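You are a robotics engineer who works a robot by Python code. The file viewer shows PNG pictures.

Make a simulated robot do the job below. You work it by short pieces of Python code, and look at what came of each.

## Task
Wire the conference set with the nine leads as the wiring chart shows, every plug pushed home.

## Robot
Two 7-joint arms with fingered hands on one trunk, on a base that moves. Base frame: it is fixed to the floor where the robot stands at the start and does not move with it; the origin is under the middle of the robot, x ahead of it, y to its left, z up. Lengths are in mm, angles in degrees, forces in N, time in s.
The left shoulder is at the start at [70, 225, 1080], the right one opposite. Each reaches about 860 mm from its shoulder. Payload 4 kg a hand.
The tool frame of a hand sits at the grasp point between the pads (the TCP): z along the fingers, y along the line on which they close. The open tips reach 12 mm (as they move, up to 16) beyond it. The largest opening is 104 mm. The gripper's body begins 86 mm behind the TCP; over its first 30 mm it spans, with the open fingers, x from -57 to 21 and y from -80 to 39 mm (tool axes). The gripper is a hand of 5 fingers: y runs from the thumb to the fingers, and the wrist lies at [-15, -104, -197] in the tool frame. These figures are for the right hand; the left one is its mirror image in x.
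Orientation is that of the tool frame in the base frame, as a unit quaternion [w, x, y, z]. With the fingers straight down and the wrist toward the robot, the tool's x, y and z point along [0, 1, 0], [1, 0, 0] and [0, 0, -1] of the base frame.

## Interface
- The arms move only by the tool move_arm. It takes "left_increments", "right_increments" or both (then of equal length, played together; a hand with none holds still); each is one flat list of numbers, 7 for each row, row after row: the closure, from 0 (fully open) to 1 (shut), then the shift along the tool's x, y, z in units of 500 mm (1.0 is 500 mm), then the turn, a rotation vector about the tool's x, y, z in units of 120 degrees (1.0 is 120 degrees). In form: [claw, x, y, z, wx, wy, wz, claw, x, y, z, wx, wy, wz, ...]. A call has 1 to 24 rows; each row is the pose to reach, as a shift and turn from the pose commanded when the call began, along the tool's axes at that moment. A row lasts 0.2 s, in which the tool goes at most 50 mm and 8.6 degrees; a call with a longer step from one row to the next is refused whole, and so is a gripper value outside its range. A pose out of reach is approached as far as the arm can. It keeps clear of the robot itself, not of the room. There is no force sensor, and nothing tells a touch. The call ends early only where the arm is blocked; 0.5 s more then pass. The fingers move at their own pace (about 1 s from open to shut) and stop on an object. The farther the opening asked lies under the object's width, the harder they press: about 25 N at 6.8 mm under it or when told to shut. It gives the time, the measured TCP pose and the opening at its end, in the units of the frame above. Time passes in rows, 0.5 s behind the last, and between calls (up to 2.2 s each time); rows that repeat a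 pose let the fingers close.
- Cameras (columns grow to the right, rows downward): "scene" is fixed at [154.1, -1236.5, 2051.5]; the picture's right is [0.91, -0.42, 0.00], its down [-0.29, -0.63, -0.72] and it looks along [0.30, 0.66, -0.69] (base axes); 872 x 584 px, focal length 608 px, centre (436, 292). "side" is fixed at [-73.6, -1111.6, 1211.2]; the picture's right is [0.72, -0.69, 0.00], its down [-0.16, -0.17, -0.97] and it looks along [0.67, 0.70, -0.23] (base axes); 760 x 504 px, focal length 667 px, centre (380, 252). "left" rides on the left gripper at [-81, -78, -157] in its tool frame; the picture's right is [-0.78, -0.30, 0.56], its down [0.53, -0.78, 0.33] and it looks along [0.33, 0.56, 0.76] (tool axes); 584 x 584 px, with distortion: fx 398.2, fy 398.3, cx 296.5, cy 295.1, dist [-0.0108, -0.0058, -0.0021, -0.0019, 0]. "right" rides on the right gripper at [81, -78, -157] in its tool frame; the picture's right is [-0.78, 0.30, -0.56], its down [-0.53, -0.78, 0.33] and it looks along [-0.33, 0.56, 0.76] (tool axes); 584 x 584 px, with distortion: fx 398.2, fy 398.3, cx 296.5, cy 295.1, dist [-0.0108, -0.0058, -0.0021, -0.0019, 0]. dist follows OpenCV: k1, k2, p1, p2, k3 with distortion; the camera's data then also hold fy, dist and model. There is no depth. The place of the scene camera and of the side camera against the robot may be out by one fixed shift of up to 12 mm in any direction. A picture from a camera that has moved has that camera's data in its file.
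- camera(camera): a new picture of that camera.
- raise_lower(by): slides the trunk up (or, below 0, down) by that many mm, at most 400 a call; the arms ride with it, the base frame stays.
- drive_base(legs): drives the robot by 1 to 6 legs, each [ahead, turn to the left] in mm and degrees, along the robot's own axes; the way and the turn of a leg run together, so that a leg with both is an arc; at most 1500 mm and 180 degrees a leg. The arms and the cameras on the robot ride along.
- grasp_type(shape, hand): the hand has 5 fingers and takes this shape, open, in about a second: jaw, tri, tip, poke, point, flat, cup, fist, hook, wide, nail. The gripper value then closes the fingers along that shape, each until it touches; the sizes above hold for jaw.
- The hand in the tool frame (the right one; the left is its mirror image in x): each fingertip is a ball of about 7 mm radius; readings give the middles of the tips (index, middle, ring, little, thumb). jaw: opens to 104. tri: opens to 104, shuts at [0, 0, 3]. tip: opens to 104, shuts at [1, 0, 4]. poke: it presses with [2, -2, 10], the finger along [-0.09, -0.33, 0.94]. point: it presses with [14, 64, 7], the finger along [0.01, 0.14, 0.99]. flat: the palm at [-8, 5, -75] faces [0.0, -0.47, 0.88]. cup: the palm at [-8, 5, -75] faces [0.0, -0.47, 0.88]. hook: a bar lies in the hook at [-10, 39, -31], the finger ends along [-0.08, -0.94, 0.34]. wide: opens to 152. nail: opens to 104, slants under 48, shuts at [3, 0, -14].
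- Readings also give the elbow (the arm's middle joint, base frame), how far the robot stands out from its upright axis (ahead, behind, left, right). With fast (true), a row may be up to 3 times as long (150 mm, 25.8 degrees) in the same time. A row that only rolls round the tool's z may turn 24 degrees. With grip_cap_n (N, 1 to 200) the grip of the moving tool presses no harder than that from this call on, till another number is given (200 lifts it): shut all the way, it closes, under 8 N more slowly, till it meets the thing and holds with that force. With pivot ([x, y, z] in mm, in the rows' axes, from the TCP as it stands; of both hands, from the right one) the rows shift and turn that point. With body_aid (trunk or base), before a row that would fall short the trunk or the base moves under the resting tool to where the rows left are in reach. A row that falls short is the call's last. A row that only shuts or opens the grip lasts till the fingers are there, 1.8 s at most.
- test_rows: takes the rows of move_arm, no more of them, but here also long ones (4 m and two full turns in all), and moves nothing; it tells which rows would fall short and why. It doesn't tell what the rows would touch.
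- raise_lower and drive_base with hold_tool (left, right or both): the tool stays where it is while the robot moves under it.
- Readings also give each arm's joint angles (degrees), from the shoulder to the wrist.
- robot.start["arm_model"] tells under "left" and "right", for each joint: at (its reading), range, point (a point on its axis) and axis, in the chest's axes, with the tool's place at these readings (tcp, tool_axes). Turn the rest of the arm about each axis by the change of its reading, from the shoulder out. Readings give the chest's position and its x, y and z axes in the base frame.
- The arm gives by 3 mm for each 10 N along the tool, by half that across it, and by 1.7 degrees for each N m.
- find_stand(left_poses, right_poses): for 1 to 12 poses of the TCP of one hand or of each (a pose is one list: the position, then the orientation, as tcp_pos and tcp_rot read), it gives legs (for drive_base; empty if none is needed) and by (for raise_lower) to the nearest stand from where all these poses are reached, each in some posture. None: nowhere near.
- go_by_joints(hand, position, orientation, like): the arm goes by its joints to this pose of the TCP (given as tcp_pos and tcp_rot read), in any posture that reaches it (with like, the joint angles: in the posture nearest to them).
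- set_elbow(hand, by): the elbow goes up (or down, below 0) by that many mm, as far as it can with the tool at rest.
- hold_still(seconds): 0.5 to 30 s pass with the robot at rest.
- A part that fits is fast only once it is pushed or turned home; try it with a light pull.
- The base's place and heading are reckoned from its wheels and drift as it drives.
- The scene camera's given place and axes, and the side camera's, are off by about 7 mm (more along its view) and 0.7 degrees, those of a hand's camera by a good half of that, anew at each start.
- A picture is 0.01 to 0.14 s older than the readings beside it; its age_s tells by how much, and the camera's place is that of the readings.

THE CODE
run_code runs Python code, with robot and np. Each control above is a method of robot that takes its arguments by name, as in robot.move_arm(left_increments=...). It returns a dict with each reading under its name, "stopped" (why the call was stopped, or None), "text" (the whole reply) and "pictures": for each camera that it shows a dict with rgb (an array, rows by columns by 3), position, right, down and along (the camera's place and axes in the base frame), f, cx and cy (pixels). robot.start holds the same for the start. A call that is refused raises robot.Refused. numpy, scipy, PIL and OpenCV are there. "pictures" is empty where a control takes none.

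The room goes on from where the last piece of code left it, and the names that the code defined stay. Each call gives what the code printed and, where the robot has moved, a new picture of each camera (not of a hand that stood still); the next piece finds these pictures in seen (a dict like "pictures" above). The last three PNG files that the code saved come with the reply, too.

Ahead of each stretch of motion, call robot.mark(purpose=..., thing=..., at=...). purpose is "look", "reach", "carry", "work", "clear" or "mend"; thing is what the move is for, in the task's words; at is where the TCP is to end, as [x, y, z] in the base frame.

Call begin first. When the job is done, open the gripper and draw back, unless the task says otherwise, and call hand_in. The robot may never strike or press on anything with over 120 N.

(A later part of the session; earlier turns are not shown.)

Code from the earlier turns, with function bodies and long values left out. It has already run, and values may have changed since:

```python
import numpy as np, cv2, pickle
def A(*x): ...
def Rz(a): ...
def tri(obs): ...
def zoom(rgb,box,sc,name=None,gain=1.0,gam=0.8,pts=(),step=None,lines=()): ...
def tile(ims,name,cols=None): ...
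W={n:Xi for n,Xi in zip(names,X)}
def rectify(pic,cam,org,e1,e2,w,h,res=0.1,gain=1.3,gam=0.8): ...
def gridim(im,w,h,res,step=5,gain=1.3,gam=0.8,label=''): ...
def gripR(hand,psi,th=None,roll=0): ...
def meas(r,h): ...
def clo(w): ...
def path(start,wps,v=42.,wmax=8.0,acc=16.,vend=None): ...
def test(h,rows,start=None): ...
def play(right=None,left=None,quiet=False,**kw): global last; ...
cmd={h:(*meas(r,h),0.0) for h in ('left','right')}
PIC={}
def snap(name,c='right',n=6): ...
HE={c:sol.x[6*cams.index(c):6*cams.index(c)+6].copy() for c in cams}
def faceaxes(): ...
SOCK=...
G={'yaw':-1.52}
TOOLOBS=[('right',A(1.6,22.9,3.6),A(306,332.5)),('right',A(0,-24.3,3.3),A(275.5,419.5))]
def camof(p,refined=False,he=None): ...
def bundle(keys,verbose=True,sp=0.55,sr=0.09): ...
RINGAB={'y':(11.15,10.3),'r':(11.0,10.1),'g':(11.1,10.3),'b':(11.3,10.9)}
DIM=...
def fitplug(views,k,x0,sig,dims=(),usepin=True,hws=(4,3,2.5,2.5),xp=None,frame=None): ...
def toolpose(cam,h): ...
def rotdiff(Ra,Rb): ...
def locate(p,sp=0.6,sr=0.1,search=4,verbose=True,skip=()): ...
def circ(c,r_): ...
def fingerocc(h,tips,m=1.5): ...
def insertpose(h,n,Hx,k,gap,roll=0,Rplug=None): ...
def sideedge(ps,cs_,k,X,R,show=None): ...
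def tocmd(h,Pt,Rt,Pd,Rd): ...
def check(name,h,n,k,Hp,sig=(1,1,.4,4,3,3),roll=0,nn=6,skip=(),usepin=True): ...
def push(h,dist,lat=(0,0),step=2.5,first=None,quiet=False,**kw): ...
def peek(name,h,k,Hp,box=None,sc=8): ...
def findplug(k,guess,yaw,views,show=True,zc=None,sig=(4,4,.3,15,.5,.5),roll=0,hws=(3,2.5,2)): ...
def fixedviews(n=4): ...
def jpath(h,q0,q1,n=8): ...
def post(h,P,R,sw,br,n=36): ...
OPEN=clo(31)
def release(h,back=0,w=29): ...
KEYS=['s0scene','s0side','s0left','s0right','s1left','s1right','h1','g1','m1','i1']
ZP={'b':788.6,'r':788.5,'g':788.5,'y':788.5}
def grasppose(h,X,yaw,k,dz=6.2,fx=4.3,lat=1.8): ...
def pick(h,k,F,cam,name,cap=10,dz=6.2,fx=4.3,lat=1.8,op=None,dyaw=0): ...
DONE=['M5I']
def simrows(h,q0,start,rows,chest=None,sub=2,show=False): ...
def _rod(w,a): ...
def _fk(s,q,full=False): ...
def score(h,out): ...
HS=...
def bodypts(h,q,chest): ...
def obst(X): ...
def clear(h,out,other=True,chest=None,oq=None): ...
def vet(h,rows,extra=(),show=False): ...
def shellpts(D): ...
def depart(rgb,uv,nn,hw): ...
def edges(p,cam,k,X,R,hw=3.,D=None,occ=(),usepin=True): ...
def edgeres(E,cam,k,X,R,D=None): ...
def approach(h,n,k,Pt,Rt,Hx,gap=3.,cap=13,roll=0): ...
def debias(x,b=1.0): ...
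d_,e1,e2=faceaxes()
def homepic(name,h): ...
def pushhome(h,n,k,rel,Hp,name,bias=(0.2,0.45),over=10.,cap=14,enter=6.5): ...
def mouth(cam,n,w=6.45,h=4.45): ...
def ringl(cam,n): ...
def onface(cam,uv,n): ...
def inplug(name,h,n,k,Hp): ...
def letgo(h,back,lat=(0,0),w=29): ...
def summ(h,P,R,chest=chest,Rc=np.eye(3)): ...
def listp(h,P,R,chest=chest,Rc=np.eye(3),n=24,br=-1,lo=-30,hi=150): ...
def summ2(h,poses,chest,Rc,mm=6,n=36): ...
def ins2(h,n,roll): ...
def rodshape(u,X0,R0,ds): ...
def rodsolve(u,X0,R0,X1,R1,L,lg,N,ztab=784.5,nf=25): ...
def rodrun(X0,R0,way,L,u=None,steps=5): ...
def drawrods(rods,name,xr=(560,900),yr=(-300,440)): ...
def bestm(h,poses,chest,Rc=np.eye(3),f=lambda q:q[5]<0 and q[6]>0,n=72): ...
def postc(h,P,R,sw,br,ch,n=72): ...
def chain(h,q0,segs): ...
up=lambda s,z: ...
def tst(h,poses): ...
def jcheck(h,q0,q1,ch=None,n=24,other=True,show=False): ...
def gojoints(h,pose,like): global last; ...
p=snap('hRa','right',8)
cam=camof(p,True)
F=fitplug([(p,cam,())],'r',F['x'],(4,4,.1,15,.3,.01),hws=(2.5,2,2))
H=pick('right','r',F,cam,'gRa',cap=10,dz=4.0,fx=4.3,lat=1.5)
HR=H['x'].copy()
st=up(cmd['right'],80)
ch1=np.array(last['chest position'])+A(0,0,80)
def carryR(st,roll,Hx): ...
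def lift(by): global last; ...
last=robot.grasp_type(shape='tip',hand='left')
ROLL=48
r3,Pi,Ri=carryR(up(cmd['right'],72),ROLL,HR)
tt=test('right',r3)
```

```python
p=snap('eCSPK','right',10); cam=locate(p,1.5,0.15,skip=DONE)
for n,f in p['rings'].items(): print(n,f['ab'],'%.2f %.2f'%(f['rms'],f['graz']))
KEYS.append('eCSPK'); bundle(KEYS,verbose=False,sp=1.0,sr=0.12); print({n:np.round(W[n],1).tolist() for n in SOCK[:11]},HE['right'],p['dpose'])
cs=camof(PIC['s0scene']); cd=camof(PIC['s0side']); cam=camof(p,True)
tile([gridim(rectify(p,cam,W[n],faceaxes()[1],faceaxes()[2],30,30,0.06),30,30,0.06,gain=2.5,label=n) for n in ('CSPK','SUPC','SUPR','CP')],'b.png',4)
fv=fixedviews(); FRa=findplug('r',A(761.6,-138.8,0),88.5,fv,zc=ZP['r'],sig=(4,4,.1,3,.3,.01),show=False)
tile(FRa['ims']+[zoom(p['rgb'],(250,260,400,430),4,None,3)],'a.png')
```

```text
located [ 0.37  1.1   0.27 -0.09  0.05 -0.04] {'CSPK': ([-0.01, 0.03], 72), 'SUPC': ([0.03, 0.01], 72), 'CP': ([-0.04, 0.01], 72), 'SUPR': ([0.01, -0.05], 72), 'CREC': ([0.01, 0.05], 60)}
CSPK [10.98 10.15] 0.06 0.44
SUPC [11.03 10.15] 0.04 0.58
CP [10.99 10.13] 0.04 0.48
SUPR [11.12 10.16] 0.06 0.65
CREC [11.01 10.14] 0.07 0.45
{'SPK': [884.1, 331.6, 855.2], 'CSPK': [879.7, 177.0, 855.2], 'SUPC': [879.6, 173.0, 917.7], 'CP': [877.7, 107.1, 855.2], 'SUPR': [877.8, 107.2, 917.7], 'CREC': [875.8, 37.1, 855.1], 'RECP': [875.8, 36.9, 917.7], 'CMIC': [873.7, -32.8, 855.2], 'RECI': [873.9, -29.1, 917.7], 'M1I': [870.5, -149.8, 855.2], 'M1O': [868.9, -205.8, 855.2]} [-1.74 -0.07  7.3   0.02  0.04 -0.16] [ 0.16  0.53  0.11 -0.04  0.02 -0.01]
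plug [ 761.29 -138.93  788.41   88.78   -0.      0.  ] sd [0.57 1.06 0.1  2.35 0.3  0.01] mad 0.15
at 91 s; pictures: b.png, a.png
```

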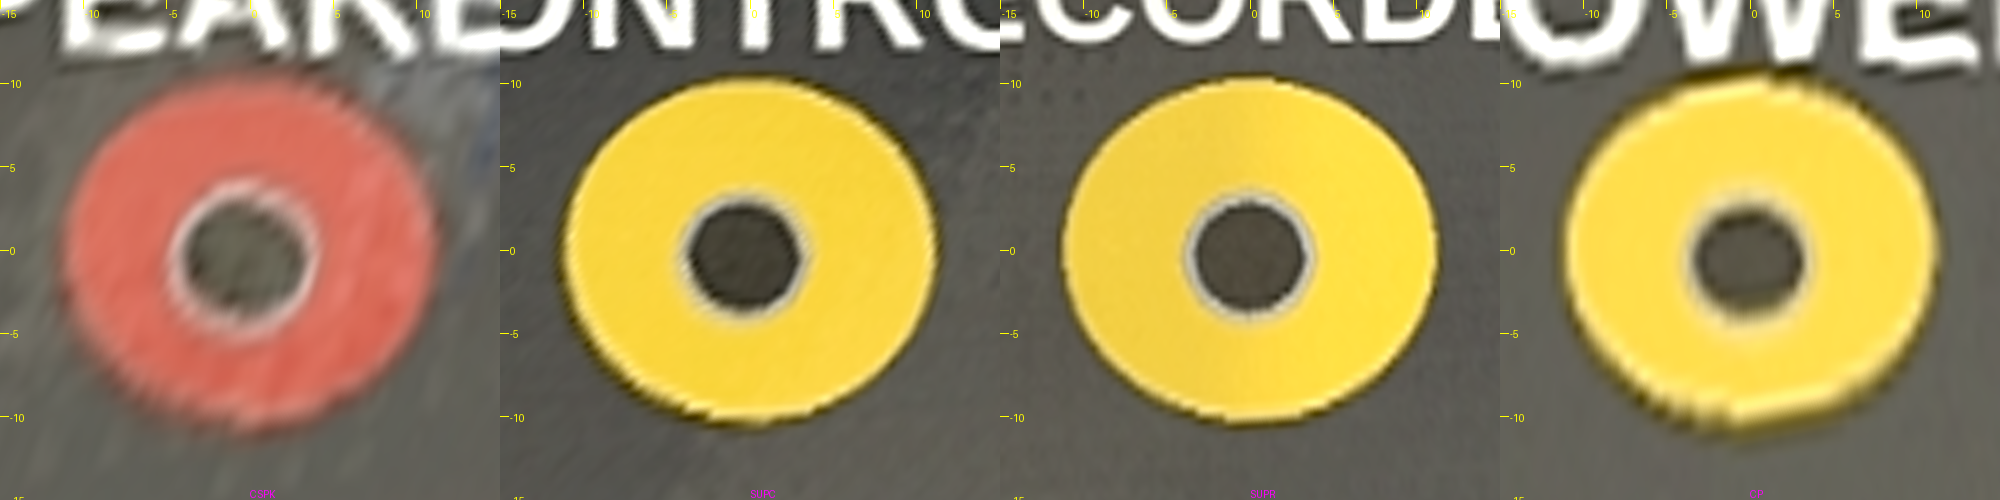

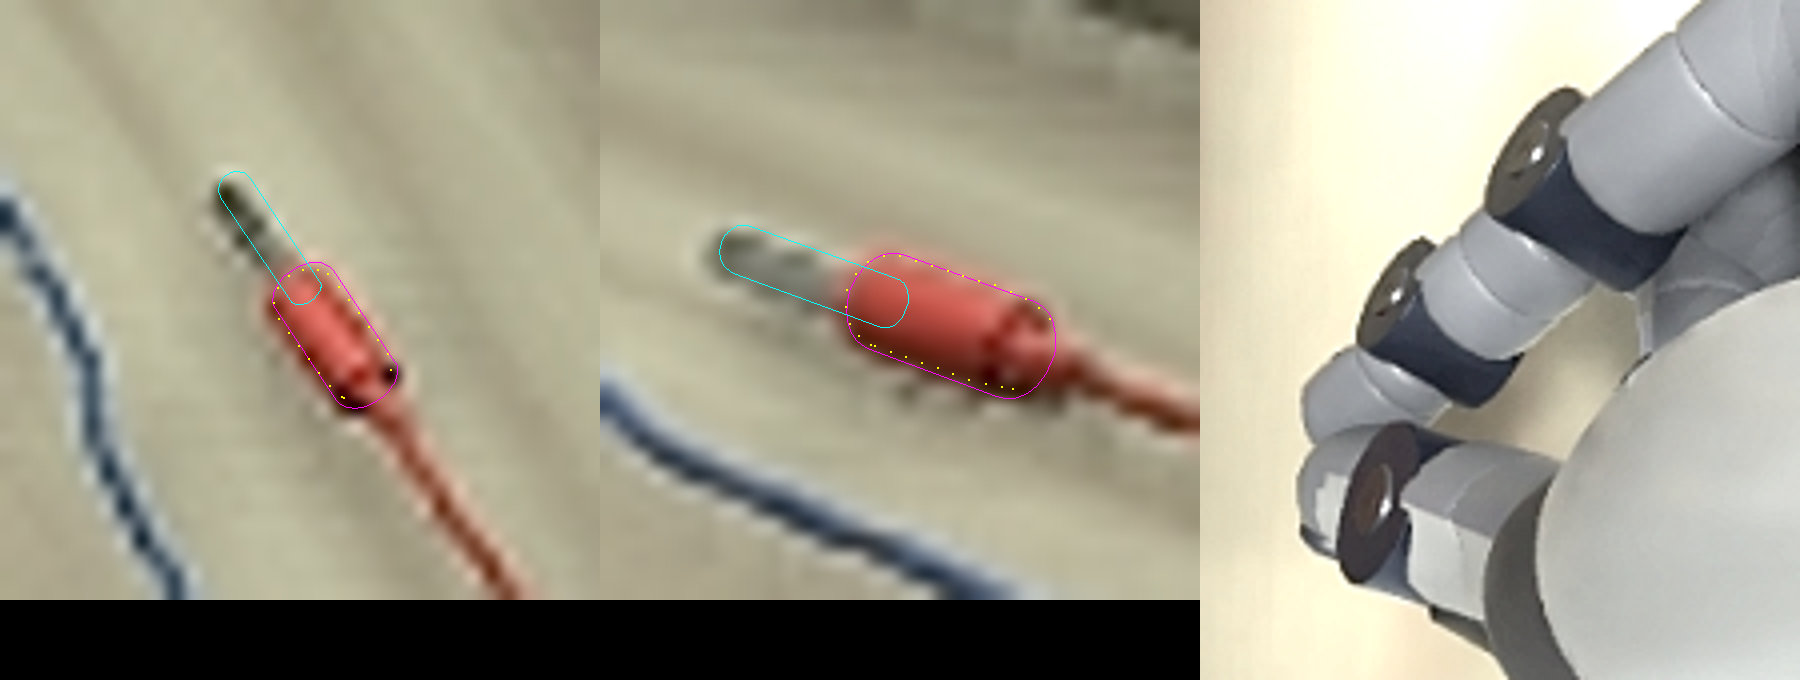

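```python
for k,p in PIC.items():
    if p['h']=='right' and 'r' in p and 'right_fingertips' in p['r']:
        r=p['r']; t=np.array(r['right_fingertips']); print(k,r['clock'],'w',r['right_gripper_width'],'I',t[0],'T',t[4],'sep %.1f'%np.linalg.norm(t[0]-t[4]),r['right_tcp_pos'],r['right_shape'])
print(TOOLOBS)
```

```text
h1 9.3 w 30.8 I [ 1.6 22.9  3.6] T [  0.  -24.3   3.3] sep 47.2 [805.4, 178.8, 851.9] tip
g1 11.0 w 30.1 I [ 1.6 22.9  3.6] T [  0.  -24.3   3.3] sep 47.2 [824.2, 172.5, 794.8] tip
c1 12.5 w 6.4 I [3.1 9.  3.8] T [ -4.4 -13.1   1.7] sep 23.4 [823.1, 173.0, 797.3] tip
c2 14.0 w 6.3 I [1.1 8.6 4.3] T [  5.4 -14.7   3. ] sep 23.7 [823.1, 171.8, 796.5] tip
c3 14.7 w 7.0 I [0.3 9.9 4.2] T [  1.4 -14.1   3. ] sep 24.1 [823.1, 171.8, 796.6] tip
t1 21.0 w 7.9 I [ 1.9 10.3  3.8] T [  1.2 -14.2   3. ] sep 24.5 [651.2, -462.7, 1201.4] tip
i1 35.5 w 8.9 I [ 1.9 10.3  3.8] T [  1.2 -14.2   3. ] sep 24.5 [800.3, -712.2, 863.0] tip
i2 36.5 w 8.9 I [ 1.9 10.3  3.8] T [  1.2 -14.2   3. ] sep 24.5 [821.2, -709.5, 862.6] tip
i3 38.0 w 9.0 I [ 1.9 10.3  3.8] T [  0.2 -14.8   1.7] sep 25.2 [829.6, -710.9, 864.1] tip
i4 40.1 w 9.1 I [ 1.9 10.3  3.8] T [ -0.2 -14.3   2. ] sep 24.8 [835.0, -712.8, 863.6] tip
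i5 42.0 w 9.2 I [ 1.9 10.3  3.8] T [  0.7 -14.5   1.9] sep 24.9 [834.0, -711.1, 862.4] tip
i6 43.1 w 8.2 I [1.4 8.7 4.1] T [  0.2 -13.9   3. ] sep 22.7 [838.5, -711.9, 862.7] tip
i7 43.9 w 8.2 I [1.4 8.7 4.1] T [  0.2 -13.9   3. ] sep 22.7 [840.0, -711.8, 862.9] tip
i8 45.4 w 7.6 I [1.4 9.7 4.2] T [  3.1 -14.7   2.8] sep 24.5 [836.2, -710.4, 862.3] tip
i9 46.2 w 7.3 I [1.1 9.  3.9] T [  3.1 -14.7   2.8] sep 23.8 [836.1, -711.2, 860.6] tip
r1 48.6 w 31.8 I [-0.1 23.2  4.1] T [  0.7 -23.7   2.8] sep 46.9 [836.8, -710.9, 862.8] tip
m1 51.7 w 31.8 I [-0.1 23.2  4.1] T [  0.7 -23.7   2.8] sep 46.9 [678.8, -540.6, 881.6] tip
h2 55.2 w 31.8 I [-0.1 23.2  4.1] T [  0.7 -23.7   2.8] sep 46.9 [599.5, -458.4, 842.6] tip
c4 57.9 w 10.5 I [ 1.3 10.9  3.4] T [  0.  -15.2   3.2] sep 26.1 [617.2, -455.7, 794.9] tip
j1 62.7 w 9.8 I [ 1.3 10.9  3.4] T [  0.1 -14.2   3.4] sep 25.1 [809.6, -627.8, 862.0] tip
j2 63.7 w 9.4 I [ 1.3 10.9  3.4] T [  0.1 -14.2   3.4] sep 25.1 [825.1, -626.1, 863.3] tip
j3a 64.9 w 9.0 I [ 1.3 10.9  3.4] T [ -1.8 -14.5   2.3] sep 25.6 [829.6, -628.8, 863.6] tip
j4 64.9 w 9.0 I [ 1.3 10.9  3.4] T [ -1.8 -14.5   2.3] sep 25.6 [829.6, -628.8, 863.6] tip
j5 65.8 w 9.0 I [ 1.3 10.9  3.4] T [ -0.1 -14.4   3.1] sep 25.3 [827.0, -627.3, 861.8] tip
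j6 66.6 w 9.0 I [ 1.3 10.9  3.4] T [ -0.1 -14.4   3.1] sep 25.3 [824.8, -627.6, 864.1] tip
j7 67.7 w 9.0 I [ 1.3 10.9  3.4] T [ -0.1 -14.4   3.1] sep 25.3 [830.7, -627.1, 862.2] tip
j8 69.6 w 9.8 I [ 1.3 10.9  3.4] T [ -3.4 -12.9   1.7] sep 24.3 [842.3, -629.5, 866.0] tip
j9 70.2 w 9.7 I [ 1.3 10.9  3.4] T [ -1.3 -12.4   2.7] sep 23.5 [843.8, -626.2, 862.6] tip
j10 71.0 w 9.6 I [ 1.3 10.9  3.4] T [ -0.5 -14.5   1.8] sep 25.5 [846.1, -626.4, 861.4] tip
j11 72.8 w 32.0 I [-0.5 22.3  4. ] T [  0.2 -22.3   2.7] sep 44.6 [843.8, -625.9, 860.6] tip
n0right 72.8 w 32.0 I [-0.5 22.3  4. ] T [  0.2 -22.3   2.7] sep 44.6 [843.8, -625.9, 860.6] tip
hRa 80.0 w 33.4 I [ 0.2 23.4  4.1] T [  0.5 -23.1   3. ] sep 46.5 [749.0, -149.1, 840.9] tip
gRa 83.5 w 8.7 I [0.9 9.7 4.2] T [ -0.6 -10.4   1.6] sep 20.3 [764.5, -144.2, 792.8] tip
eCSPK 90.7 w 0.0 I [4.3 4.6 3.9] T [ 0.3 -5.4  3. ] sep 10.8 [814.4, 175.9, 858.8] tip
[('right', array([ 1.6, 22.9,  3.6]), array([306. , 332.5])), ('right', array([  0. , -24.3,   3.3]), array([275.5, 419.5]))]
at 91 s; pictures: none, as the robot has not moved
```

```python
Pg,Rg=grasppose('right',(761.5,-138.8),88.5,'r',dz=-4,fx=-2); hov=(Pg+A(-14,-4,55),Rg,clo(24))
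back=path((cmd['right'][0],cmd['right'][1],0),[(A(785,150,862),gripR('right',35,None,36),clo(70)),(A(762,20,858),gripR('right',75,None,10),clo(30)),hov])
print(test('right',back)); o=chain('right',last['right_joint angles'],[('back',cmd['right'],back,np.array(last['chest position']))])
robot.mark(purpose='mend',thing='red lead, first plug (slipped out of the pinch)',at=[float(v) for v in hov[0]])
last=robot.grasp_type(shape='nail',hand='right'); cmd['right']=(cmd['right'][0],cmd['right'][1],0.); print(last['right_fingertips'],last['right_gripper_width'])
play(right=back); print(last['right_fingertips'])
p=snap('nRa','right',6); zoom(p['rgb'],(210,230,440,480),5,'a.png',2.0)
```

```text
every row is in reach
back 17 rows q [  66.   61. -102.  115. -162.   24.  -70.] el [ 487. -505. 1119.] err 0.0 m 2 mend 2 step 16 el 1066 {}
[[0.3, 55.4, 3.0], [-8.1, -4.6, -47.2], [-24.9, -7.4, -56.1], [-36.6, -8.4, -64.2], [0.0, -57.3, 2.4]] 94.7
r t95.8 [ 748.8 -140.6  840. ] err [-0.55  0.25  0.6 ] [-0.13 -0.01 -0.22] w 25.3 q [  70.   61. -106.  115. -165.   24.  -65.] el [ 495. -503. 1127.] cz 1192.7
[[2.0, 18.8, -14.3], [-7.1, -3.9, -47.7], [-25.5, -6.9, -55.1], [-35.9, -8.2, -61.4], [3.2, -20.1, -15.3]]
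at 96 s; pictures: scene, right, side, a.png
```

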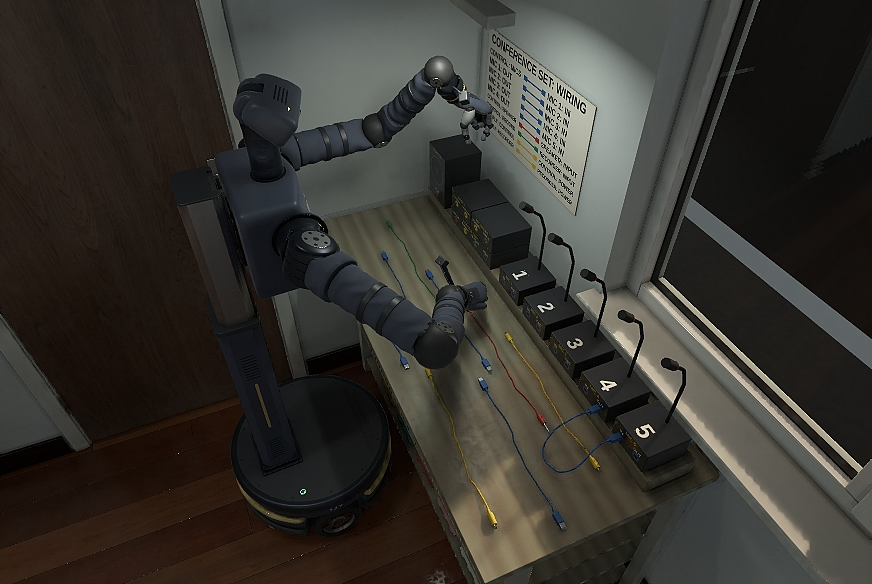

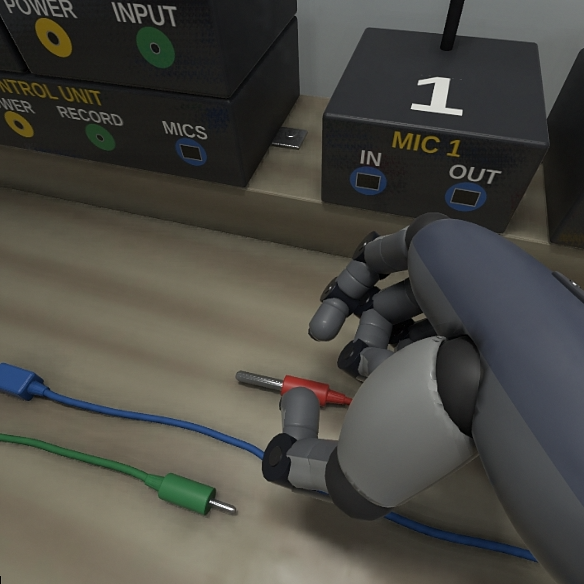

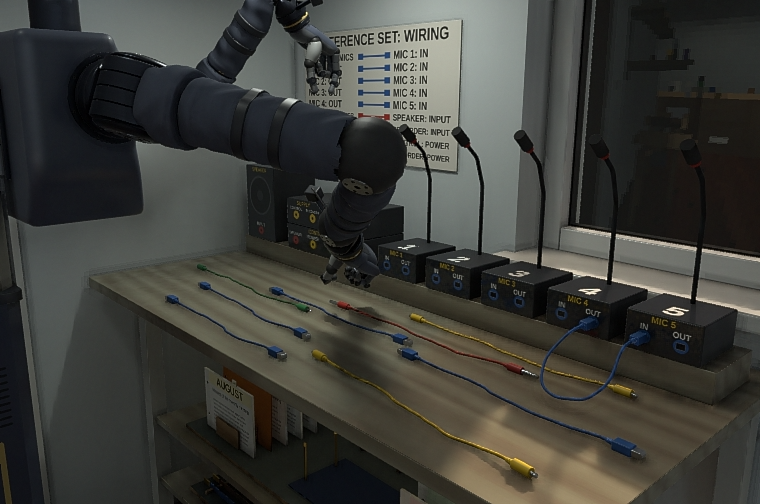

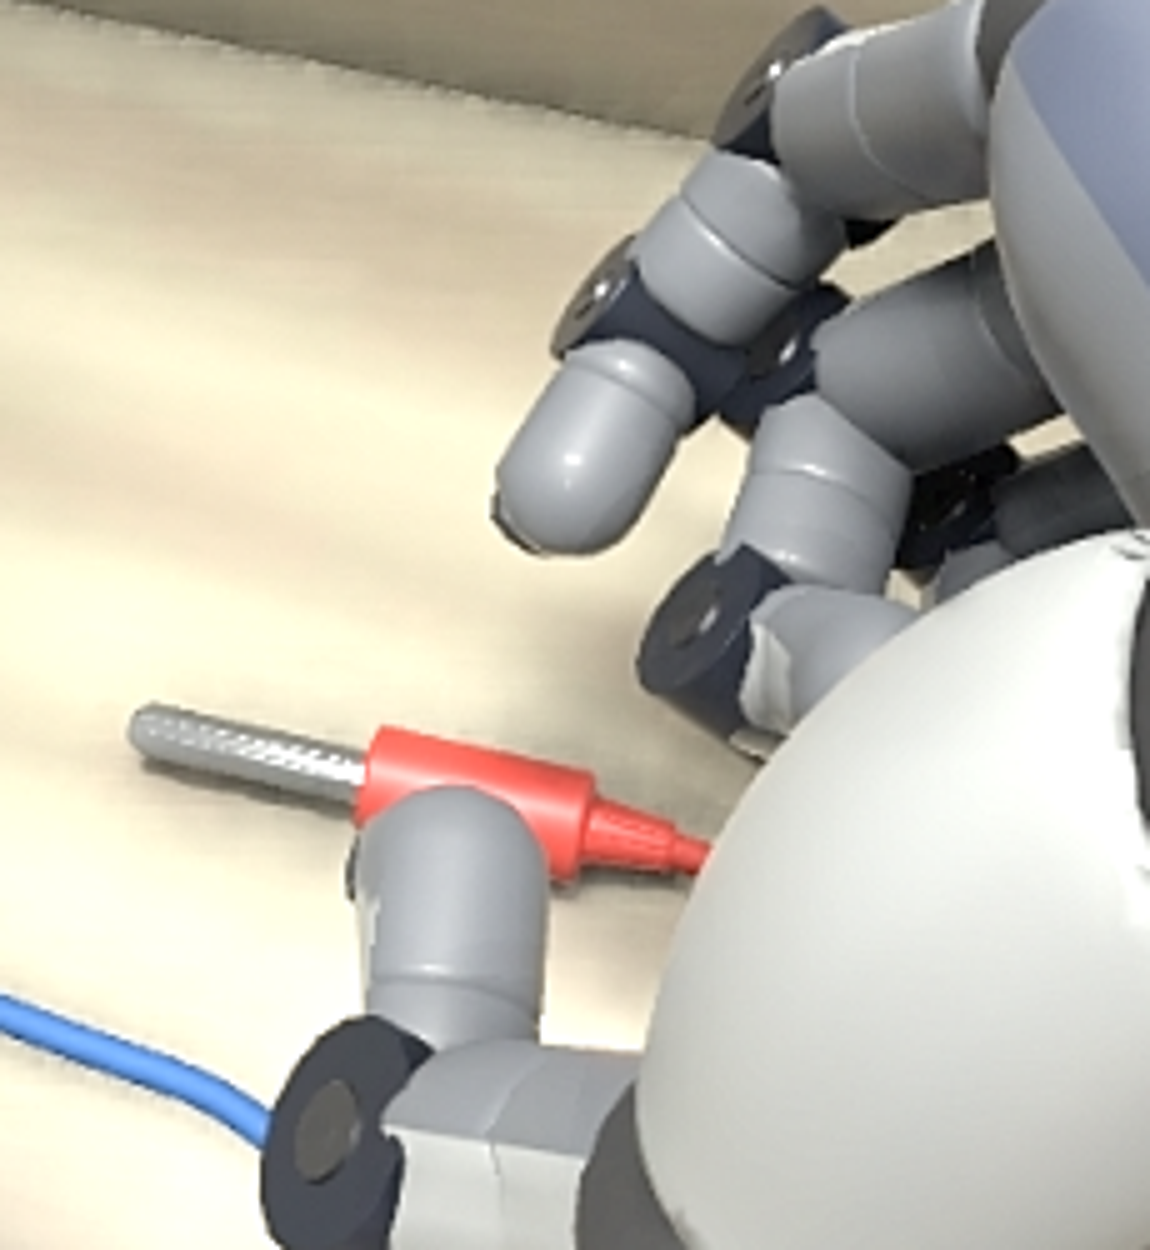

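```python
cam=locate(p,1.5,0.15,skip=DONE); Pt,Rt=toolpose(cam,'right'); print(Pt-cmd['right'][0])
ps=snap('nRa_s','scene',8); pd=snap('nRa_d','side',8)
tips=np.array(last['right_fingertips'])
def sphl(cam,Xs,rs,col): return [(np.r_[(c:=circ(cam.proj(X),r_*cam.f/((X-cam.C)@cam.R[:,2]))),c[:1]],col) for X,r_ in zip(Xs,rs)]
ims=[]
for q,c,half,sc in ((pd,cd,40,11),(ps,cs,40,11),(p,cam,110,4)):
    u=c.proj(Pt+Rt@A(-10,10,-30)); box=(u[0]-half,u[1]-half,u[0]+half,u[1]+half)
    L=sphl(c,Pt+HS[5:11,:3]@Rt.T,HS[5:11,3],(255,0,255))+sphl(c,Pt+tips@Rt.T,[6.5]*5,(0,255,0))
    ims+=[zoom(q['rgb'],box,sc,None,2.6,step=10),zoom(q['rgb'],box,sc,None,2.6,lines=L)]
tile(ims[:4],'a.png',2); tile(ims[4:],'b.png',2)
```

```text
located [0.95 1.91 1.08 0.12 0.01 0.04] {'CP': ([0.04, 0.01], 72), 'CREC': ([0.01, -0.02], 72), 'RECP': ([-0.02, 0.01], 72), 'CMIC': ([-0.04, -0.01], 64), 'RECI': ([-0.02, 0.01], 72), 'M1I': ([0.03, 0.04], 66), 'M1O': ([0.01, -0.03], 66)}
[-1.6   0.98  0.38]
at 96 s; pictures: a.png, b.png
```

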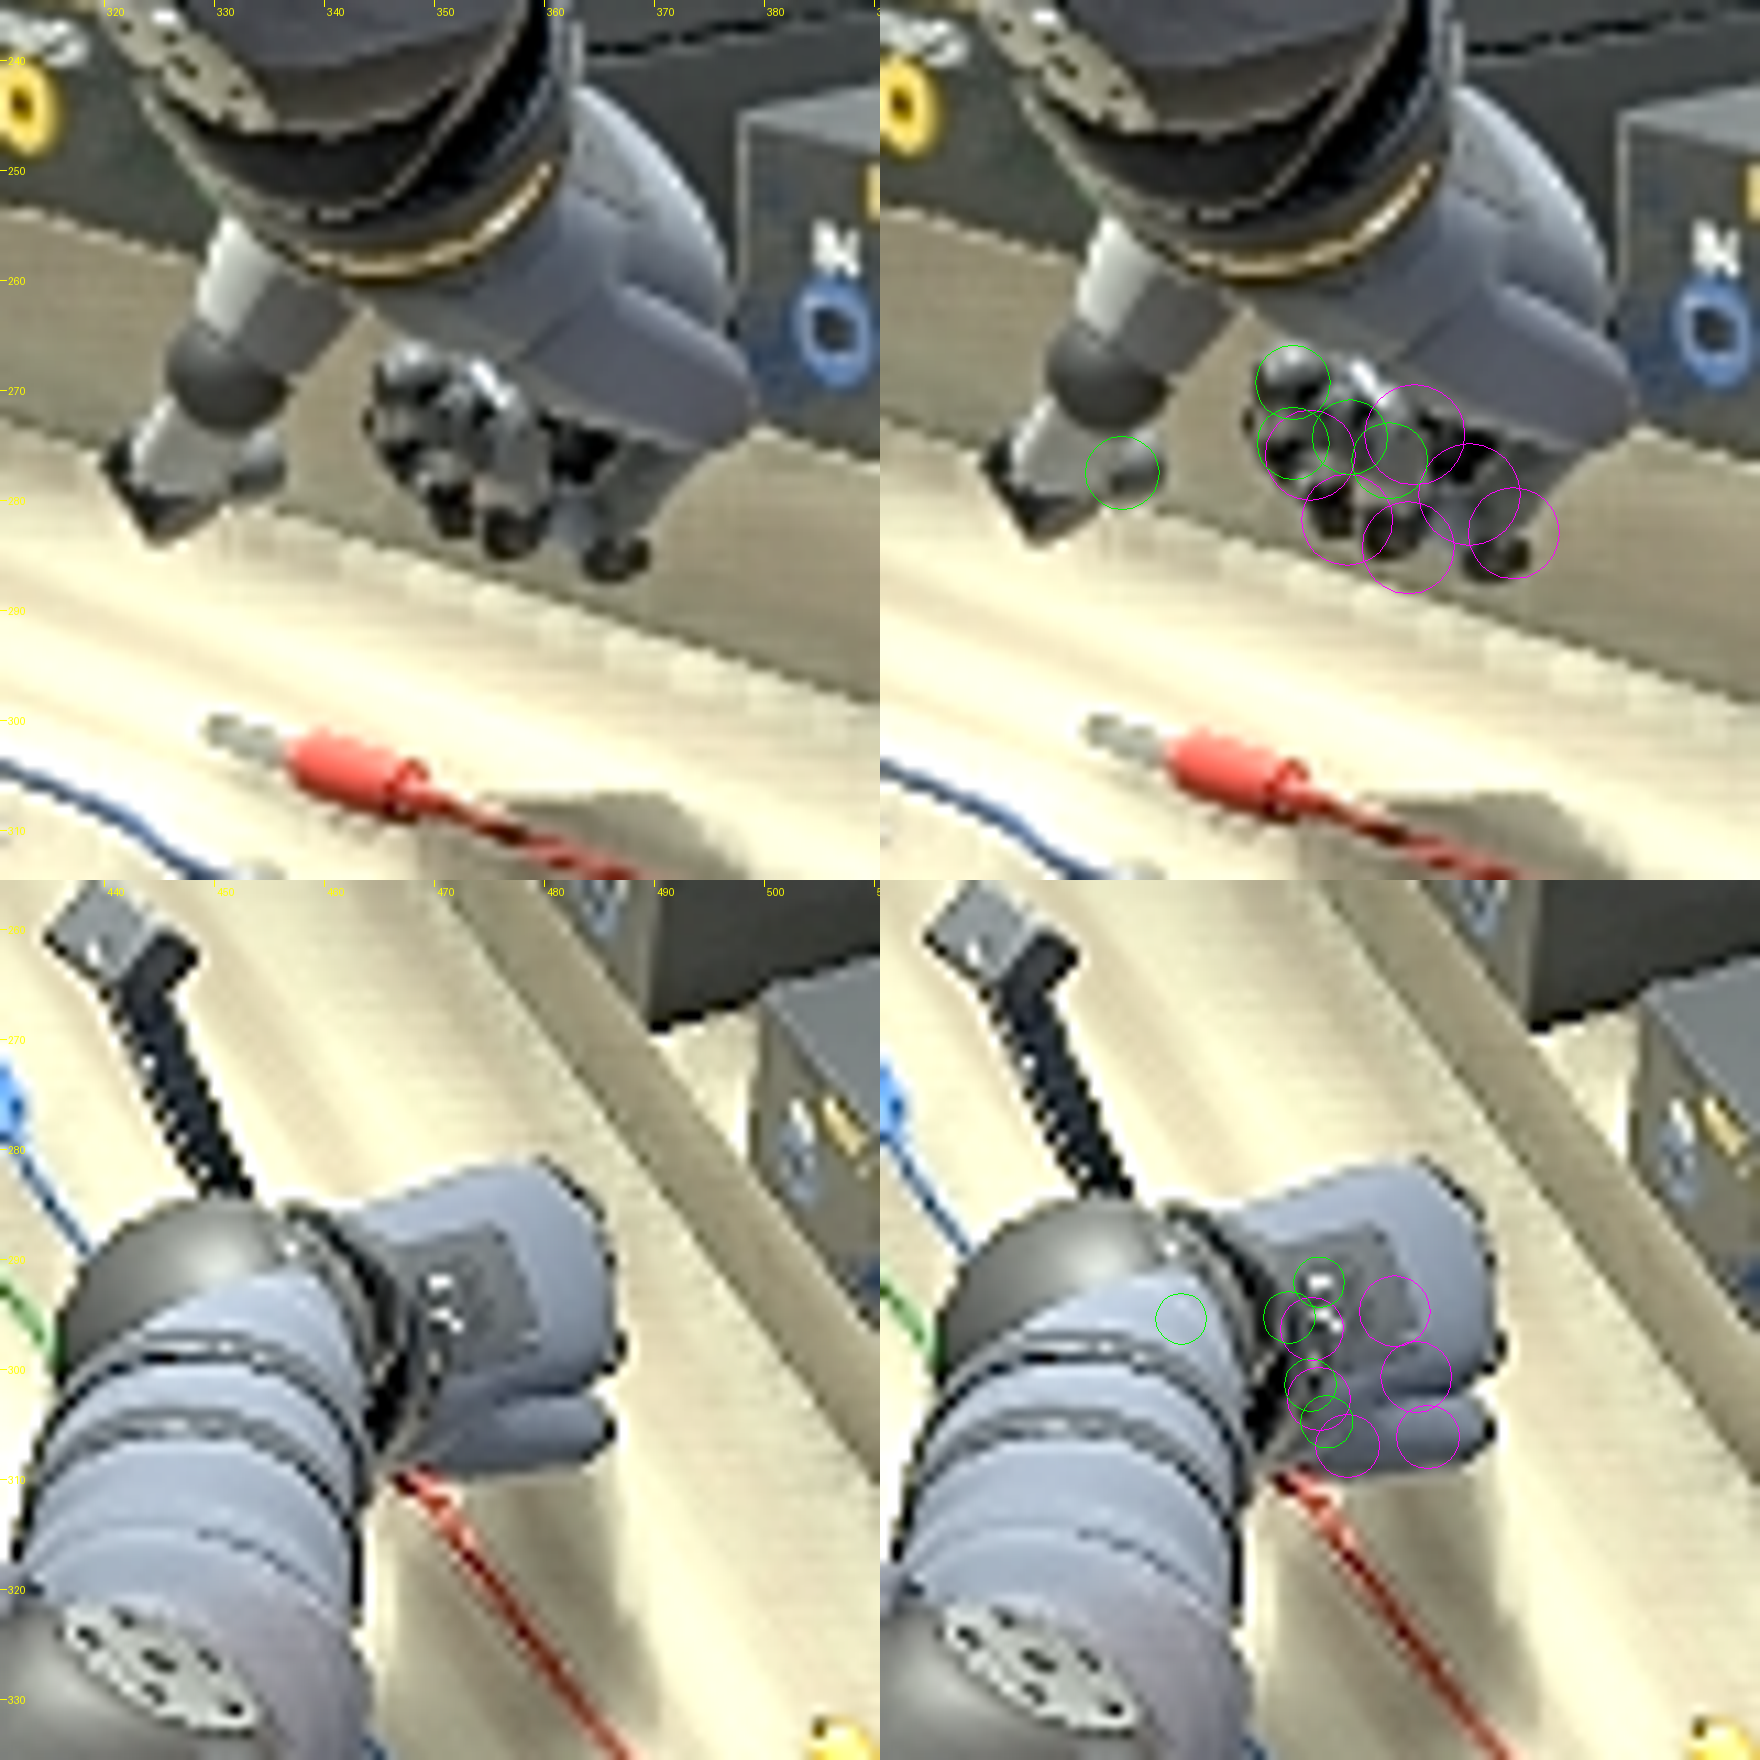

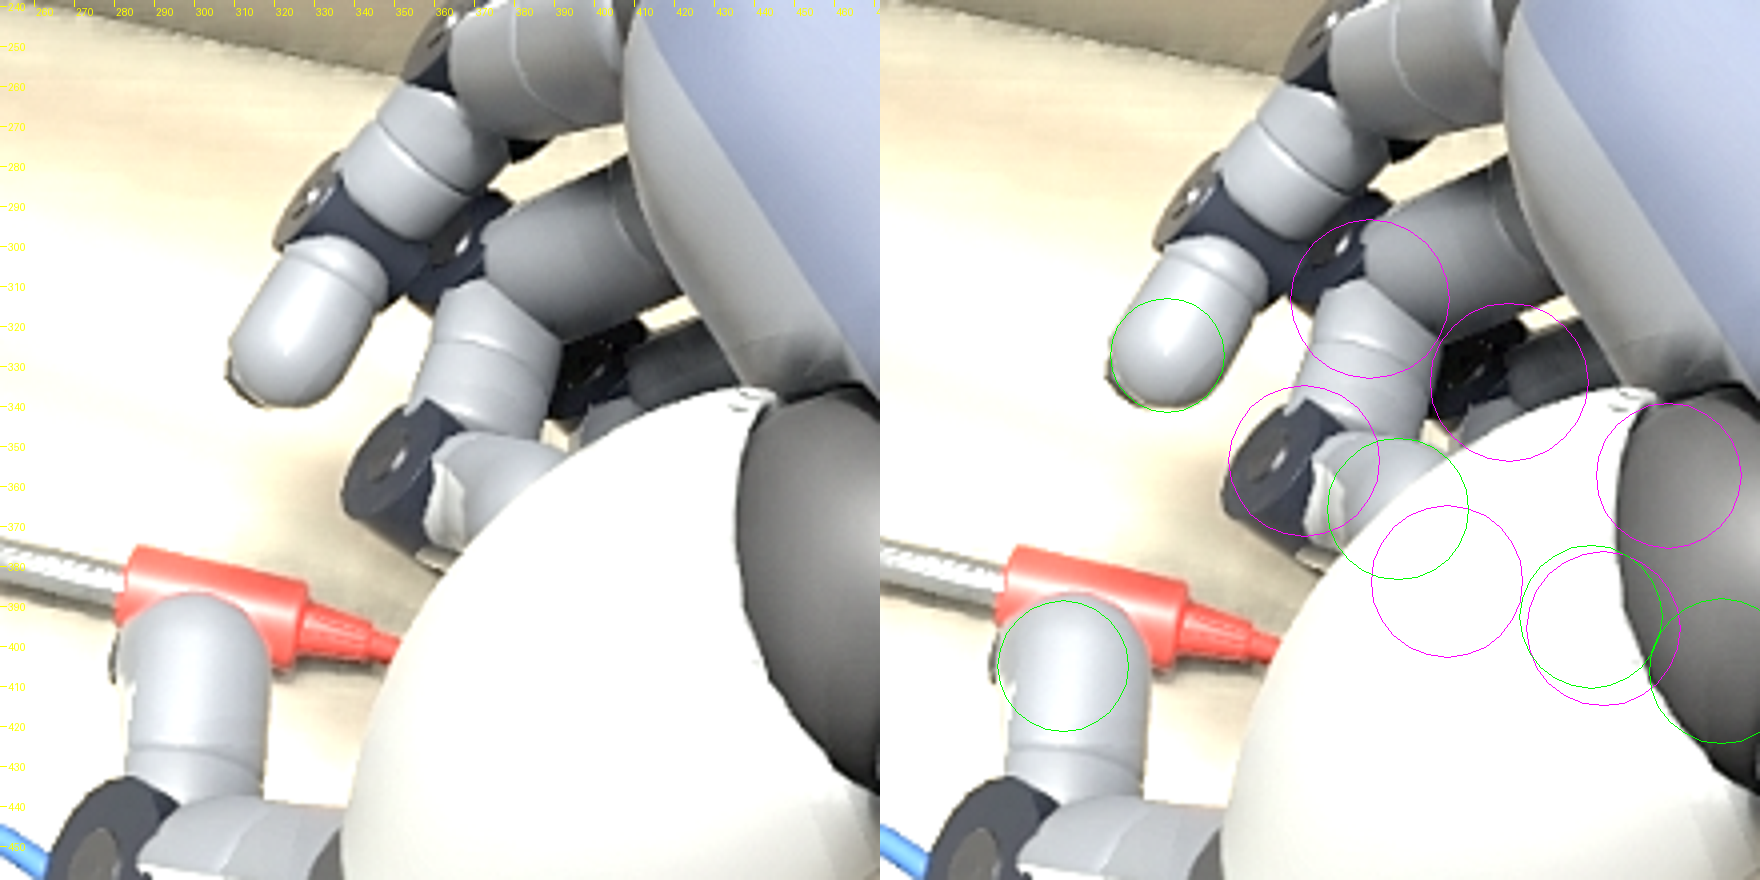

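```python
def ontoolx(c,uv,x):
    o=Rt.T@(c.C-Pt); d=Rt.T@c.ray(np.array(uv,float)); return o+d*(x-o[0])/d[0]
K={}
for nm,c,uv,x in (('litPIP',cd,(365.8,284.6),-46),('litDIP',cd,(357,282.6),-42),('blob3',cd,(351.5,280.8),-28),('blob4',cd,(346.5,275),-10),('blob5',cd,(363,275.5),-30),('thumbIP',cd,(324.5,278),0),('midDIP',cam,(353,360),-9),('midPIP',cam,(369,307),-12),('idxDIP',cam,(337,297),2),('idxPIP',cam,(366,254),4),('thumbIPh',cam,(286,459),2)):
    X=ontoolx(c,uv,x); K[nm]=X
    print(nm,np.round(X,1),[ '%d:%.1f'%(th,(X[0]-2.5)*np.sin(np.radians(th))-(X[2]+14.8)*np.cos(np.radians(th))) for th in (15,20,25,30,38)])
print('thumb IP stereo',Rt.T@(tri([(cd,A(324.5,278)),(cam,A(286,459))])[0]-Pt))
for nm,uv in (('b3',(351.5,280.8)),('b4',(346.5,275)),('b2',(357,282.6))):
    X,r_=tri([(cd,A(*uv)),(cam,A(353,360))]); print('midDIP?',nm,Rt.T@(X-Pt),r_)
```

```text
litPIP [-46.   18.2 -41.1] ['15:12.9', '20:8.1', '25:3.4', '30:-1.5', '38:-9.1']
litDIP [-42.   -5.6 -49.3] ['15:21.8', '20:17.2', '25:12.5', '30:7.6', '38:-0.2']
blob3 [-28.   -4.  -37.6] ['15:14.2', '20:11.0', '25:7.8', '30:4.5', '38:-0.8']
blob4 [-10.   -2.7 -33.6] ['15:14.9', '20:13.4', '25:11.8', '30:10.0', '38:7.1']
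blob5 [-30.   17.2 -50.1] ['15:25.7', '20:22.0', '25:18.2', '30:14.3', '38:7.8']
thumbIP [  0.  -46.1 -24.8] ['15:9.0', '20:8.6', '25:8.0', '30:7.4', '38:6.4']
midDIP [ -9.    4.5 -27.3] ['15:9.1', '20:7.8', '25:6.5', '30:5.1', '38:2.8']
midPIP [-12.   35.5 -25.2] ['15:6.3', '20:4.8', '25:3.3', '30:1.8', '38:-0.7']
idxDIP [  2.  35. -18.] ['15:3.0', '20:2.8', '25:2.7', '30:2.5', '38:2.2']
idxPIP [  4.   51.8 -35. ] ['15:19.9', '20:19.5', '25:19.0', '30:18.3', '38:16.9']
thumbIPh [  2.  -41.2 -17.4] ['15:2.4', '20:2.3', '25:2.2', '30:2.0', '38:1.8']
thumb IP stereo [  3.32 -41.76 -19.67]
midDIP? b3 [-16.11  10.94 -17.57] [-1.21  0.54  0.21 -0.22]
midDIP? b4 [ -7.19   2.9  -29.75] [ 0.71 -0.32 -0.11  0.12]
midDIP? b2 [-20.96  15.56 -11.25] [-4.9   2.2   0.9  -0.94]
at 96 s; pictures: none, as the robot has not moved
```

```python
occ=fingerocc('right',last['right_fingertips'])+[circ((300,410),26)]
pH=PIC['hRa']; camH=camof(pH,True)
for nm,k,x0 in (('Ra','r',A(761.5,-138.8,788.2,88.5,0,0)),('Gb','g',A(692.2,-95,788.2,-91.8,0,0))):
    F=fitplug([(pH,camH,()),(PIC['s0side'],cd,()),(PIC['s0scene'],cs,())],k,x0,(4,4,3,15,.3,.01),usepin=False,hws=(2.5,2,2)); print(nm,F['x'],F['sd'])
    pG=PIC['gRa']
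    F=fitplug([(pH,camH,()),(pG,camof(pG,True),fingerocc('right',pG['r']['right_fingertips']))],k,x0,(4,4,3,15,.3,.01),usepin=k=='r',hws=(2.5,2,2)); print(nm,'2 hand views',F['x'],F['sd'])
Pg,Rg=grasppose('right',(761.5,-138.8),88.5,'r',dz=0.3,fx=4.8,lat=0.8); print(test('right',path(cmd['right'],[(Pg,Rg,OPEN)])))
```

```text
Ra [ 761.15 -139.16  789.     88.28   -0.      0.  ] [0.21 0.14 0.5  0.42 0.3  0.01]
Ra 2 hand views [ 761.67 -138.99  787.89   88.65    0.01   -0.  ] [0.3  0.2  0.74 0.18 0.28 0.01]
Gb [691.81 -95.99 789.72 -91.72   0.02   0.  ] [0.05 0.24 0.48 0.29 0.3  0.01]
Gb 2 hand views [691.97 -95.6  788.61 -91.73   0.01   0.  ] [0.03 0.22 0.42 0.16 0.3  0.01]
every row is in reach
at 96 s; pictures: scene, side
```

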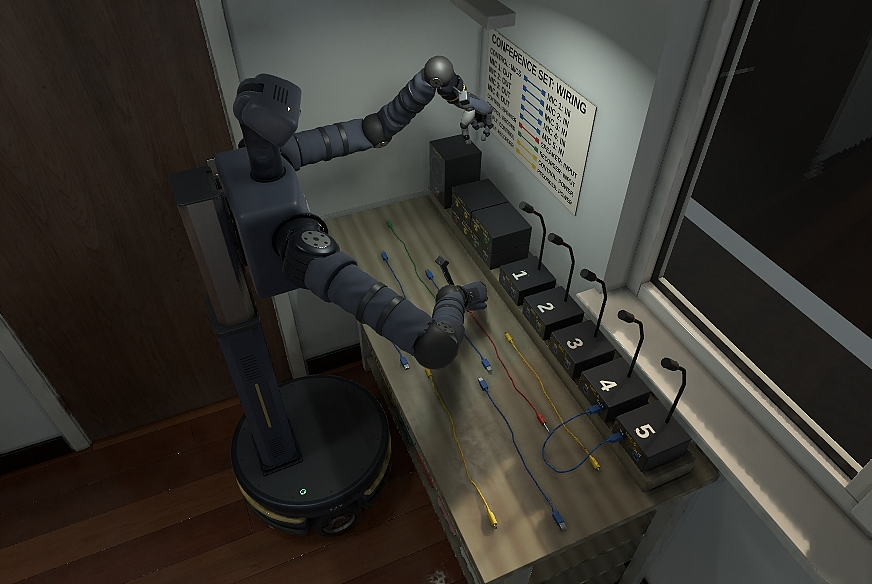

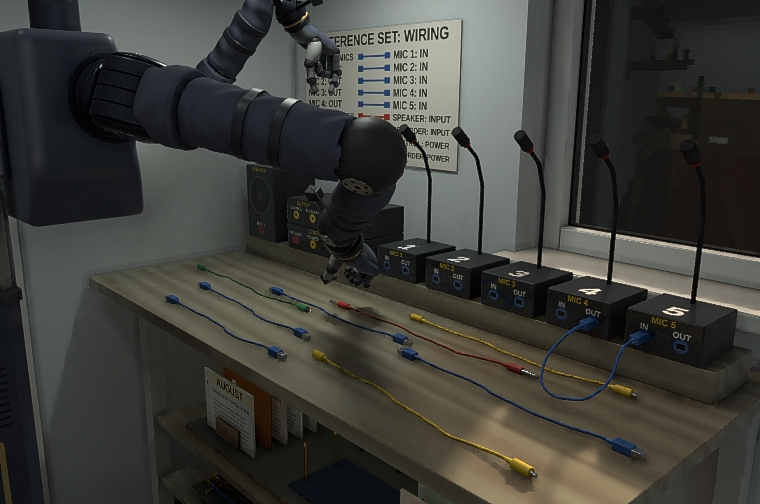

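```python
OP2=clo(24)
F=findplug('r',A(761.5,-138.8,0),88.5,[(p,cam,occ)],show=False,zc=ZP['r'],sig=(4,4,.1,15,.3,.01)); F=fitplug([(p,cam,occ)],'r',F['x'],(4,4,.1,15,.3,.01),hws=(2.5,2,2)); print(F['x'],F['mad'])
Pg,Rg=grasppose('right',F['X'],F['x'][3],'r',dz=0.4,fx=4.8,lat=0.8); Pc,Rc,_=tocmd('right',Pt,Rt,Pg,Rg)
robot.mark(purpose='mend',thing='red lead, first plug (lower pinch)',at=[float(v) for v in Pg])
last=robot.grasp_type(shape='tip',hand='right'); P,R,_=cmd['right']; cmd['right']=(P,R,0.)
u=P-Pc; rows=path((P,R,OP2),[(Pc+u*A(.08,.08,.45),Rc,OP2),(Pc,Rc,OP2)],v=14,acc=5,vend=3); print(len(rows),test('right',rows))
play(right=rows); print(last['right_fingertips'])
p=snap('tRa','right',6); cam=locate(p,1.5,0.15,skip=DONE); Pt,Rt=toolpose(cam,'right'); print('true-target',Pt-Pg,rotdiff(Rt,Rg))
tips=np.array(last['right_fingertips']); print('tip centres',Pt+tips[[0,4]]@Rt.T)
pd=snap('tRa_d','side',6); u=cd.proj(Pt)
tile([zoom(p['rgb'],(200,290,380,450),5,None,2.2,lines=sphl(cam,Pt+tips[[0,4]]@Rt.T,[6.5,7.5],(0,255,0))),zoom(pd['rgb'],(u[0]-30,u[1]-35,u[0]+42,u[1]+29),12.5,None,2.2,lines=sphl(cd,Pt+tips[[0,4]]@Rt.T,[6.5,7.5],(0,255,0)))],'a.png')
```

```text
plug [ 760.52 -138.97  788.4    90.52   -0.      0.  ] sd [0.49 0.14 0.1  3.07 0.3  0.01] mad 0.03
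[ 760.6  -138.95  788.4    91.5     0.      0.  ] 0.08669950304928244
8 every row is in reach
r t99.0 [ 763.7 -144.5  792.5] err [0.57 0.21 4.08] [ 0.28 -0.04 -0.18] w 23.5 q [  56.   58.  -94.  104. -157.   16.  -82.] el [ 486. -490. 1085.] cz 1193.2
[[-0.1, 18.9, 3.7], [-7.1, -3.9, -47.7], [-25.5, -6.9, -55.1], [-36.0, -8.0, -61.5], [1.1, -20.1, 3.1]]
located [-0.56  0.29 -0.22  0.01 -0.    0.02] {'CREC': ([0.01, -0.01], 72), 'CMIC': ([-0.0, 0.0], 65), 'M1I': ([-0.01, 0.03], 72), 'M1O': ([0.01, -0.03], 72)}
true-target [1.02 0.78 2.77] [ 0.32 -0.21  0.06]
tip centres [[ 781.39 -140.22  788.67]
 [ 742.38 -140.72  789.74]]
at 99 s; pictures: scene, right, side, a.png
```

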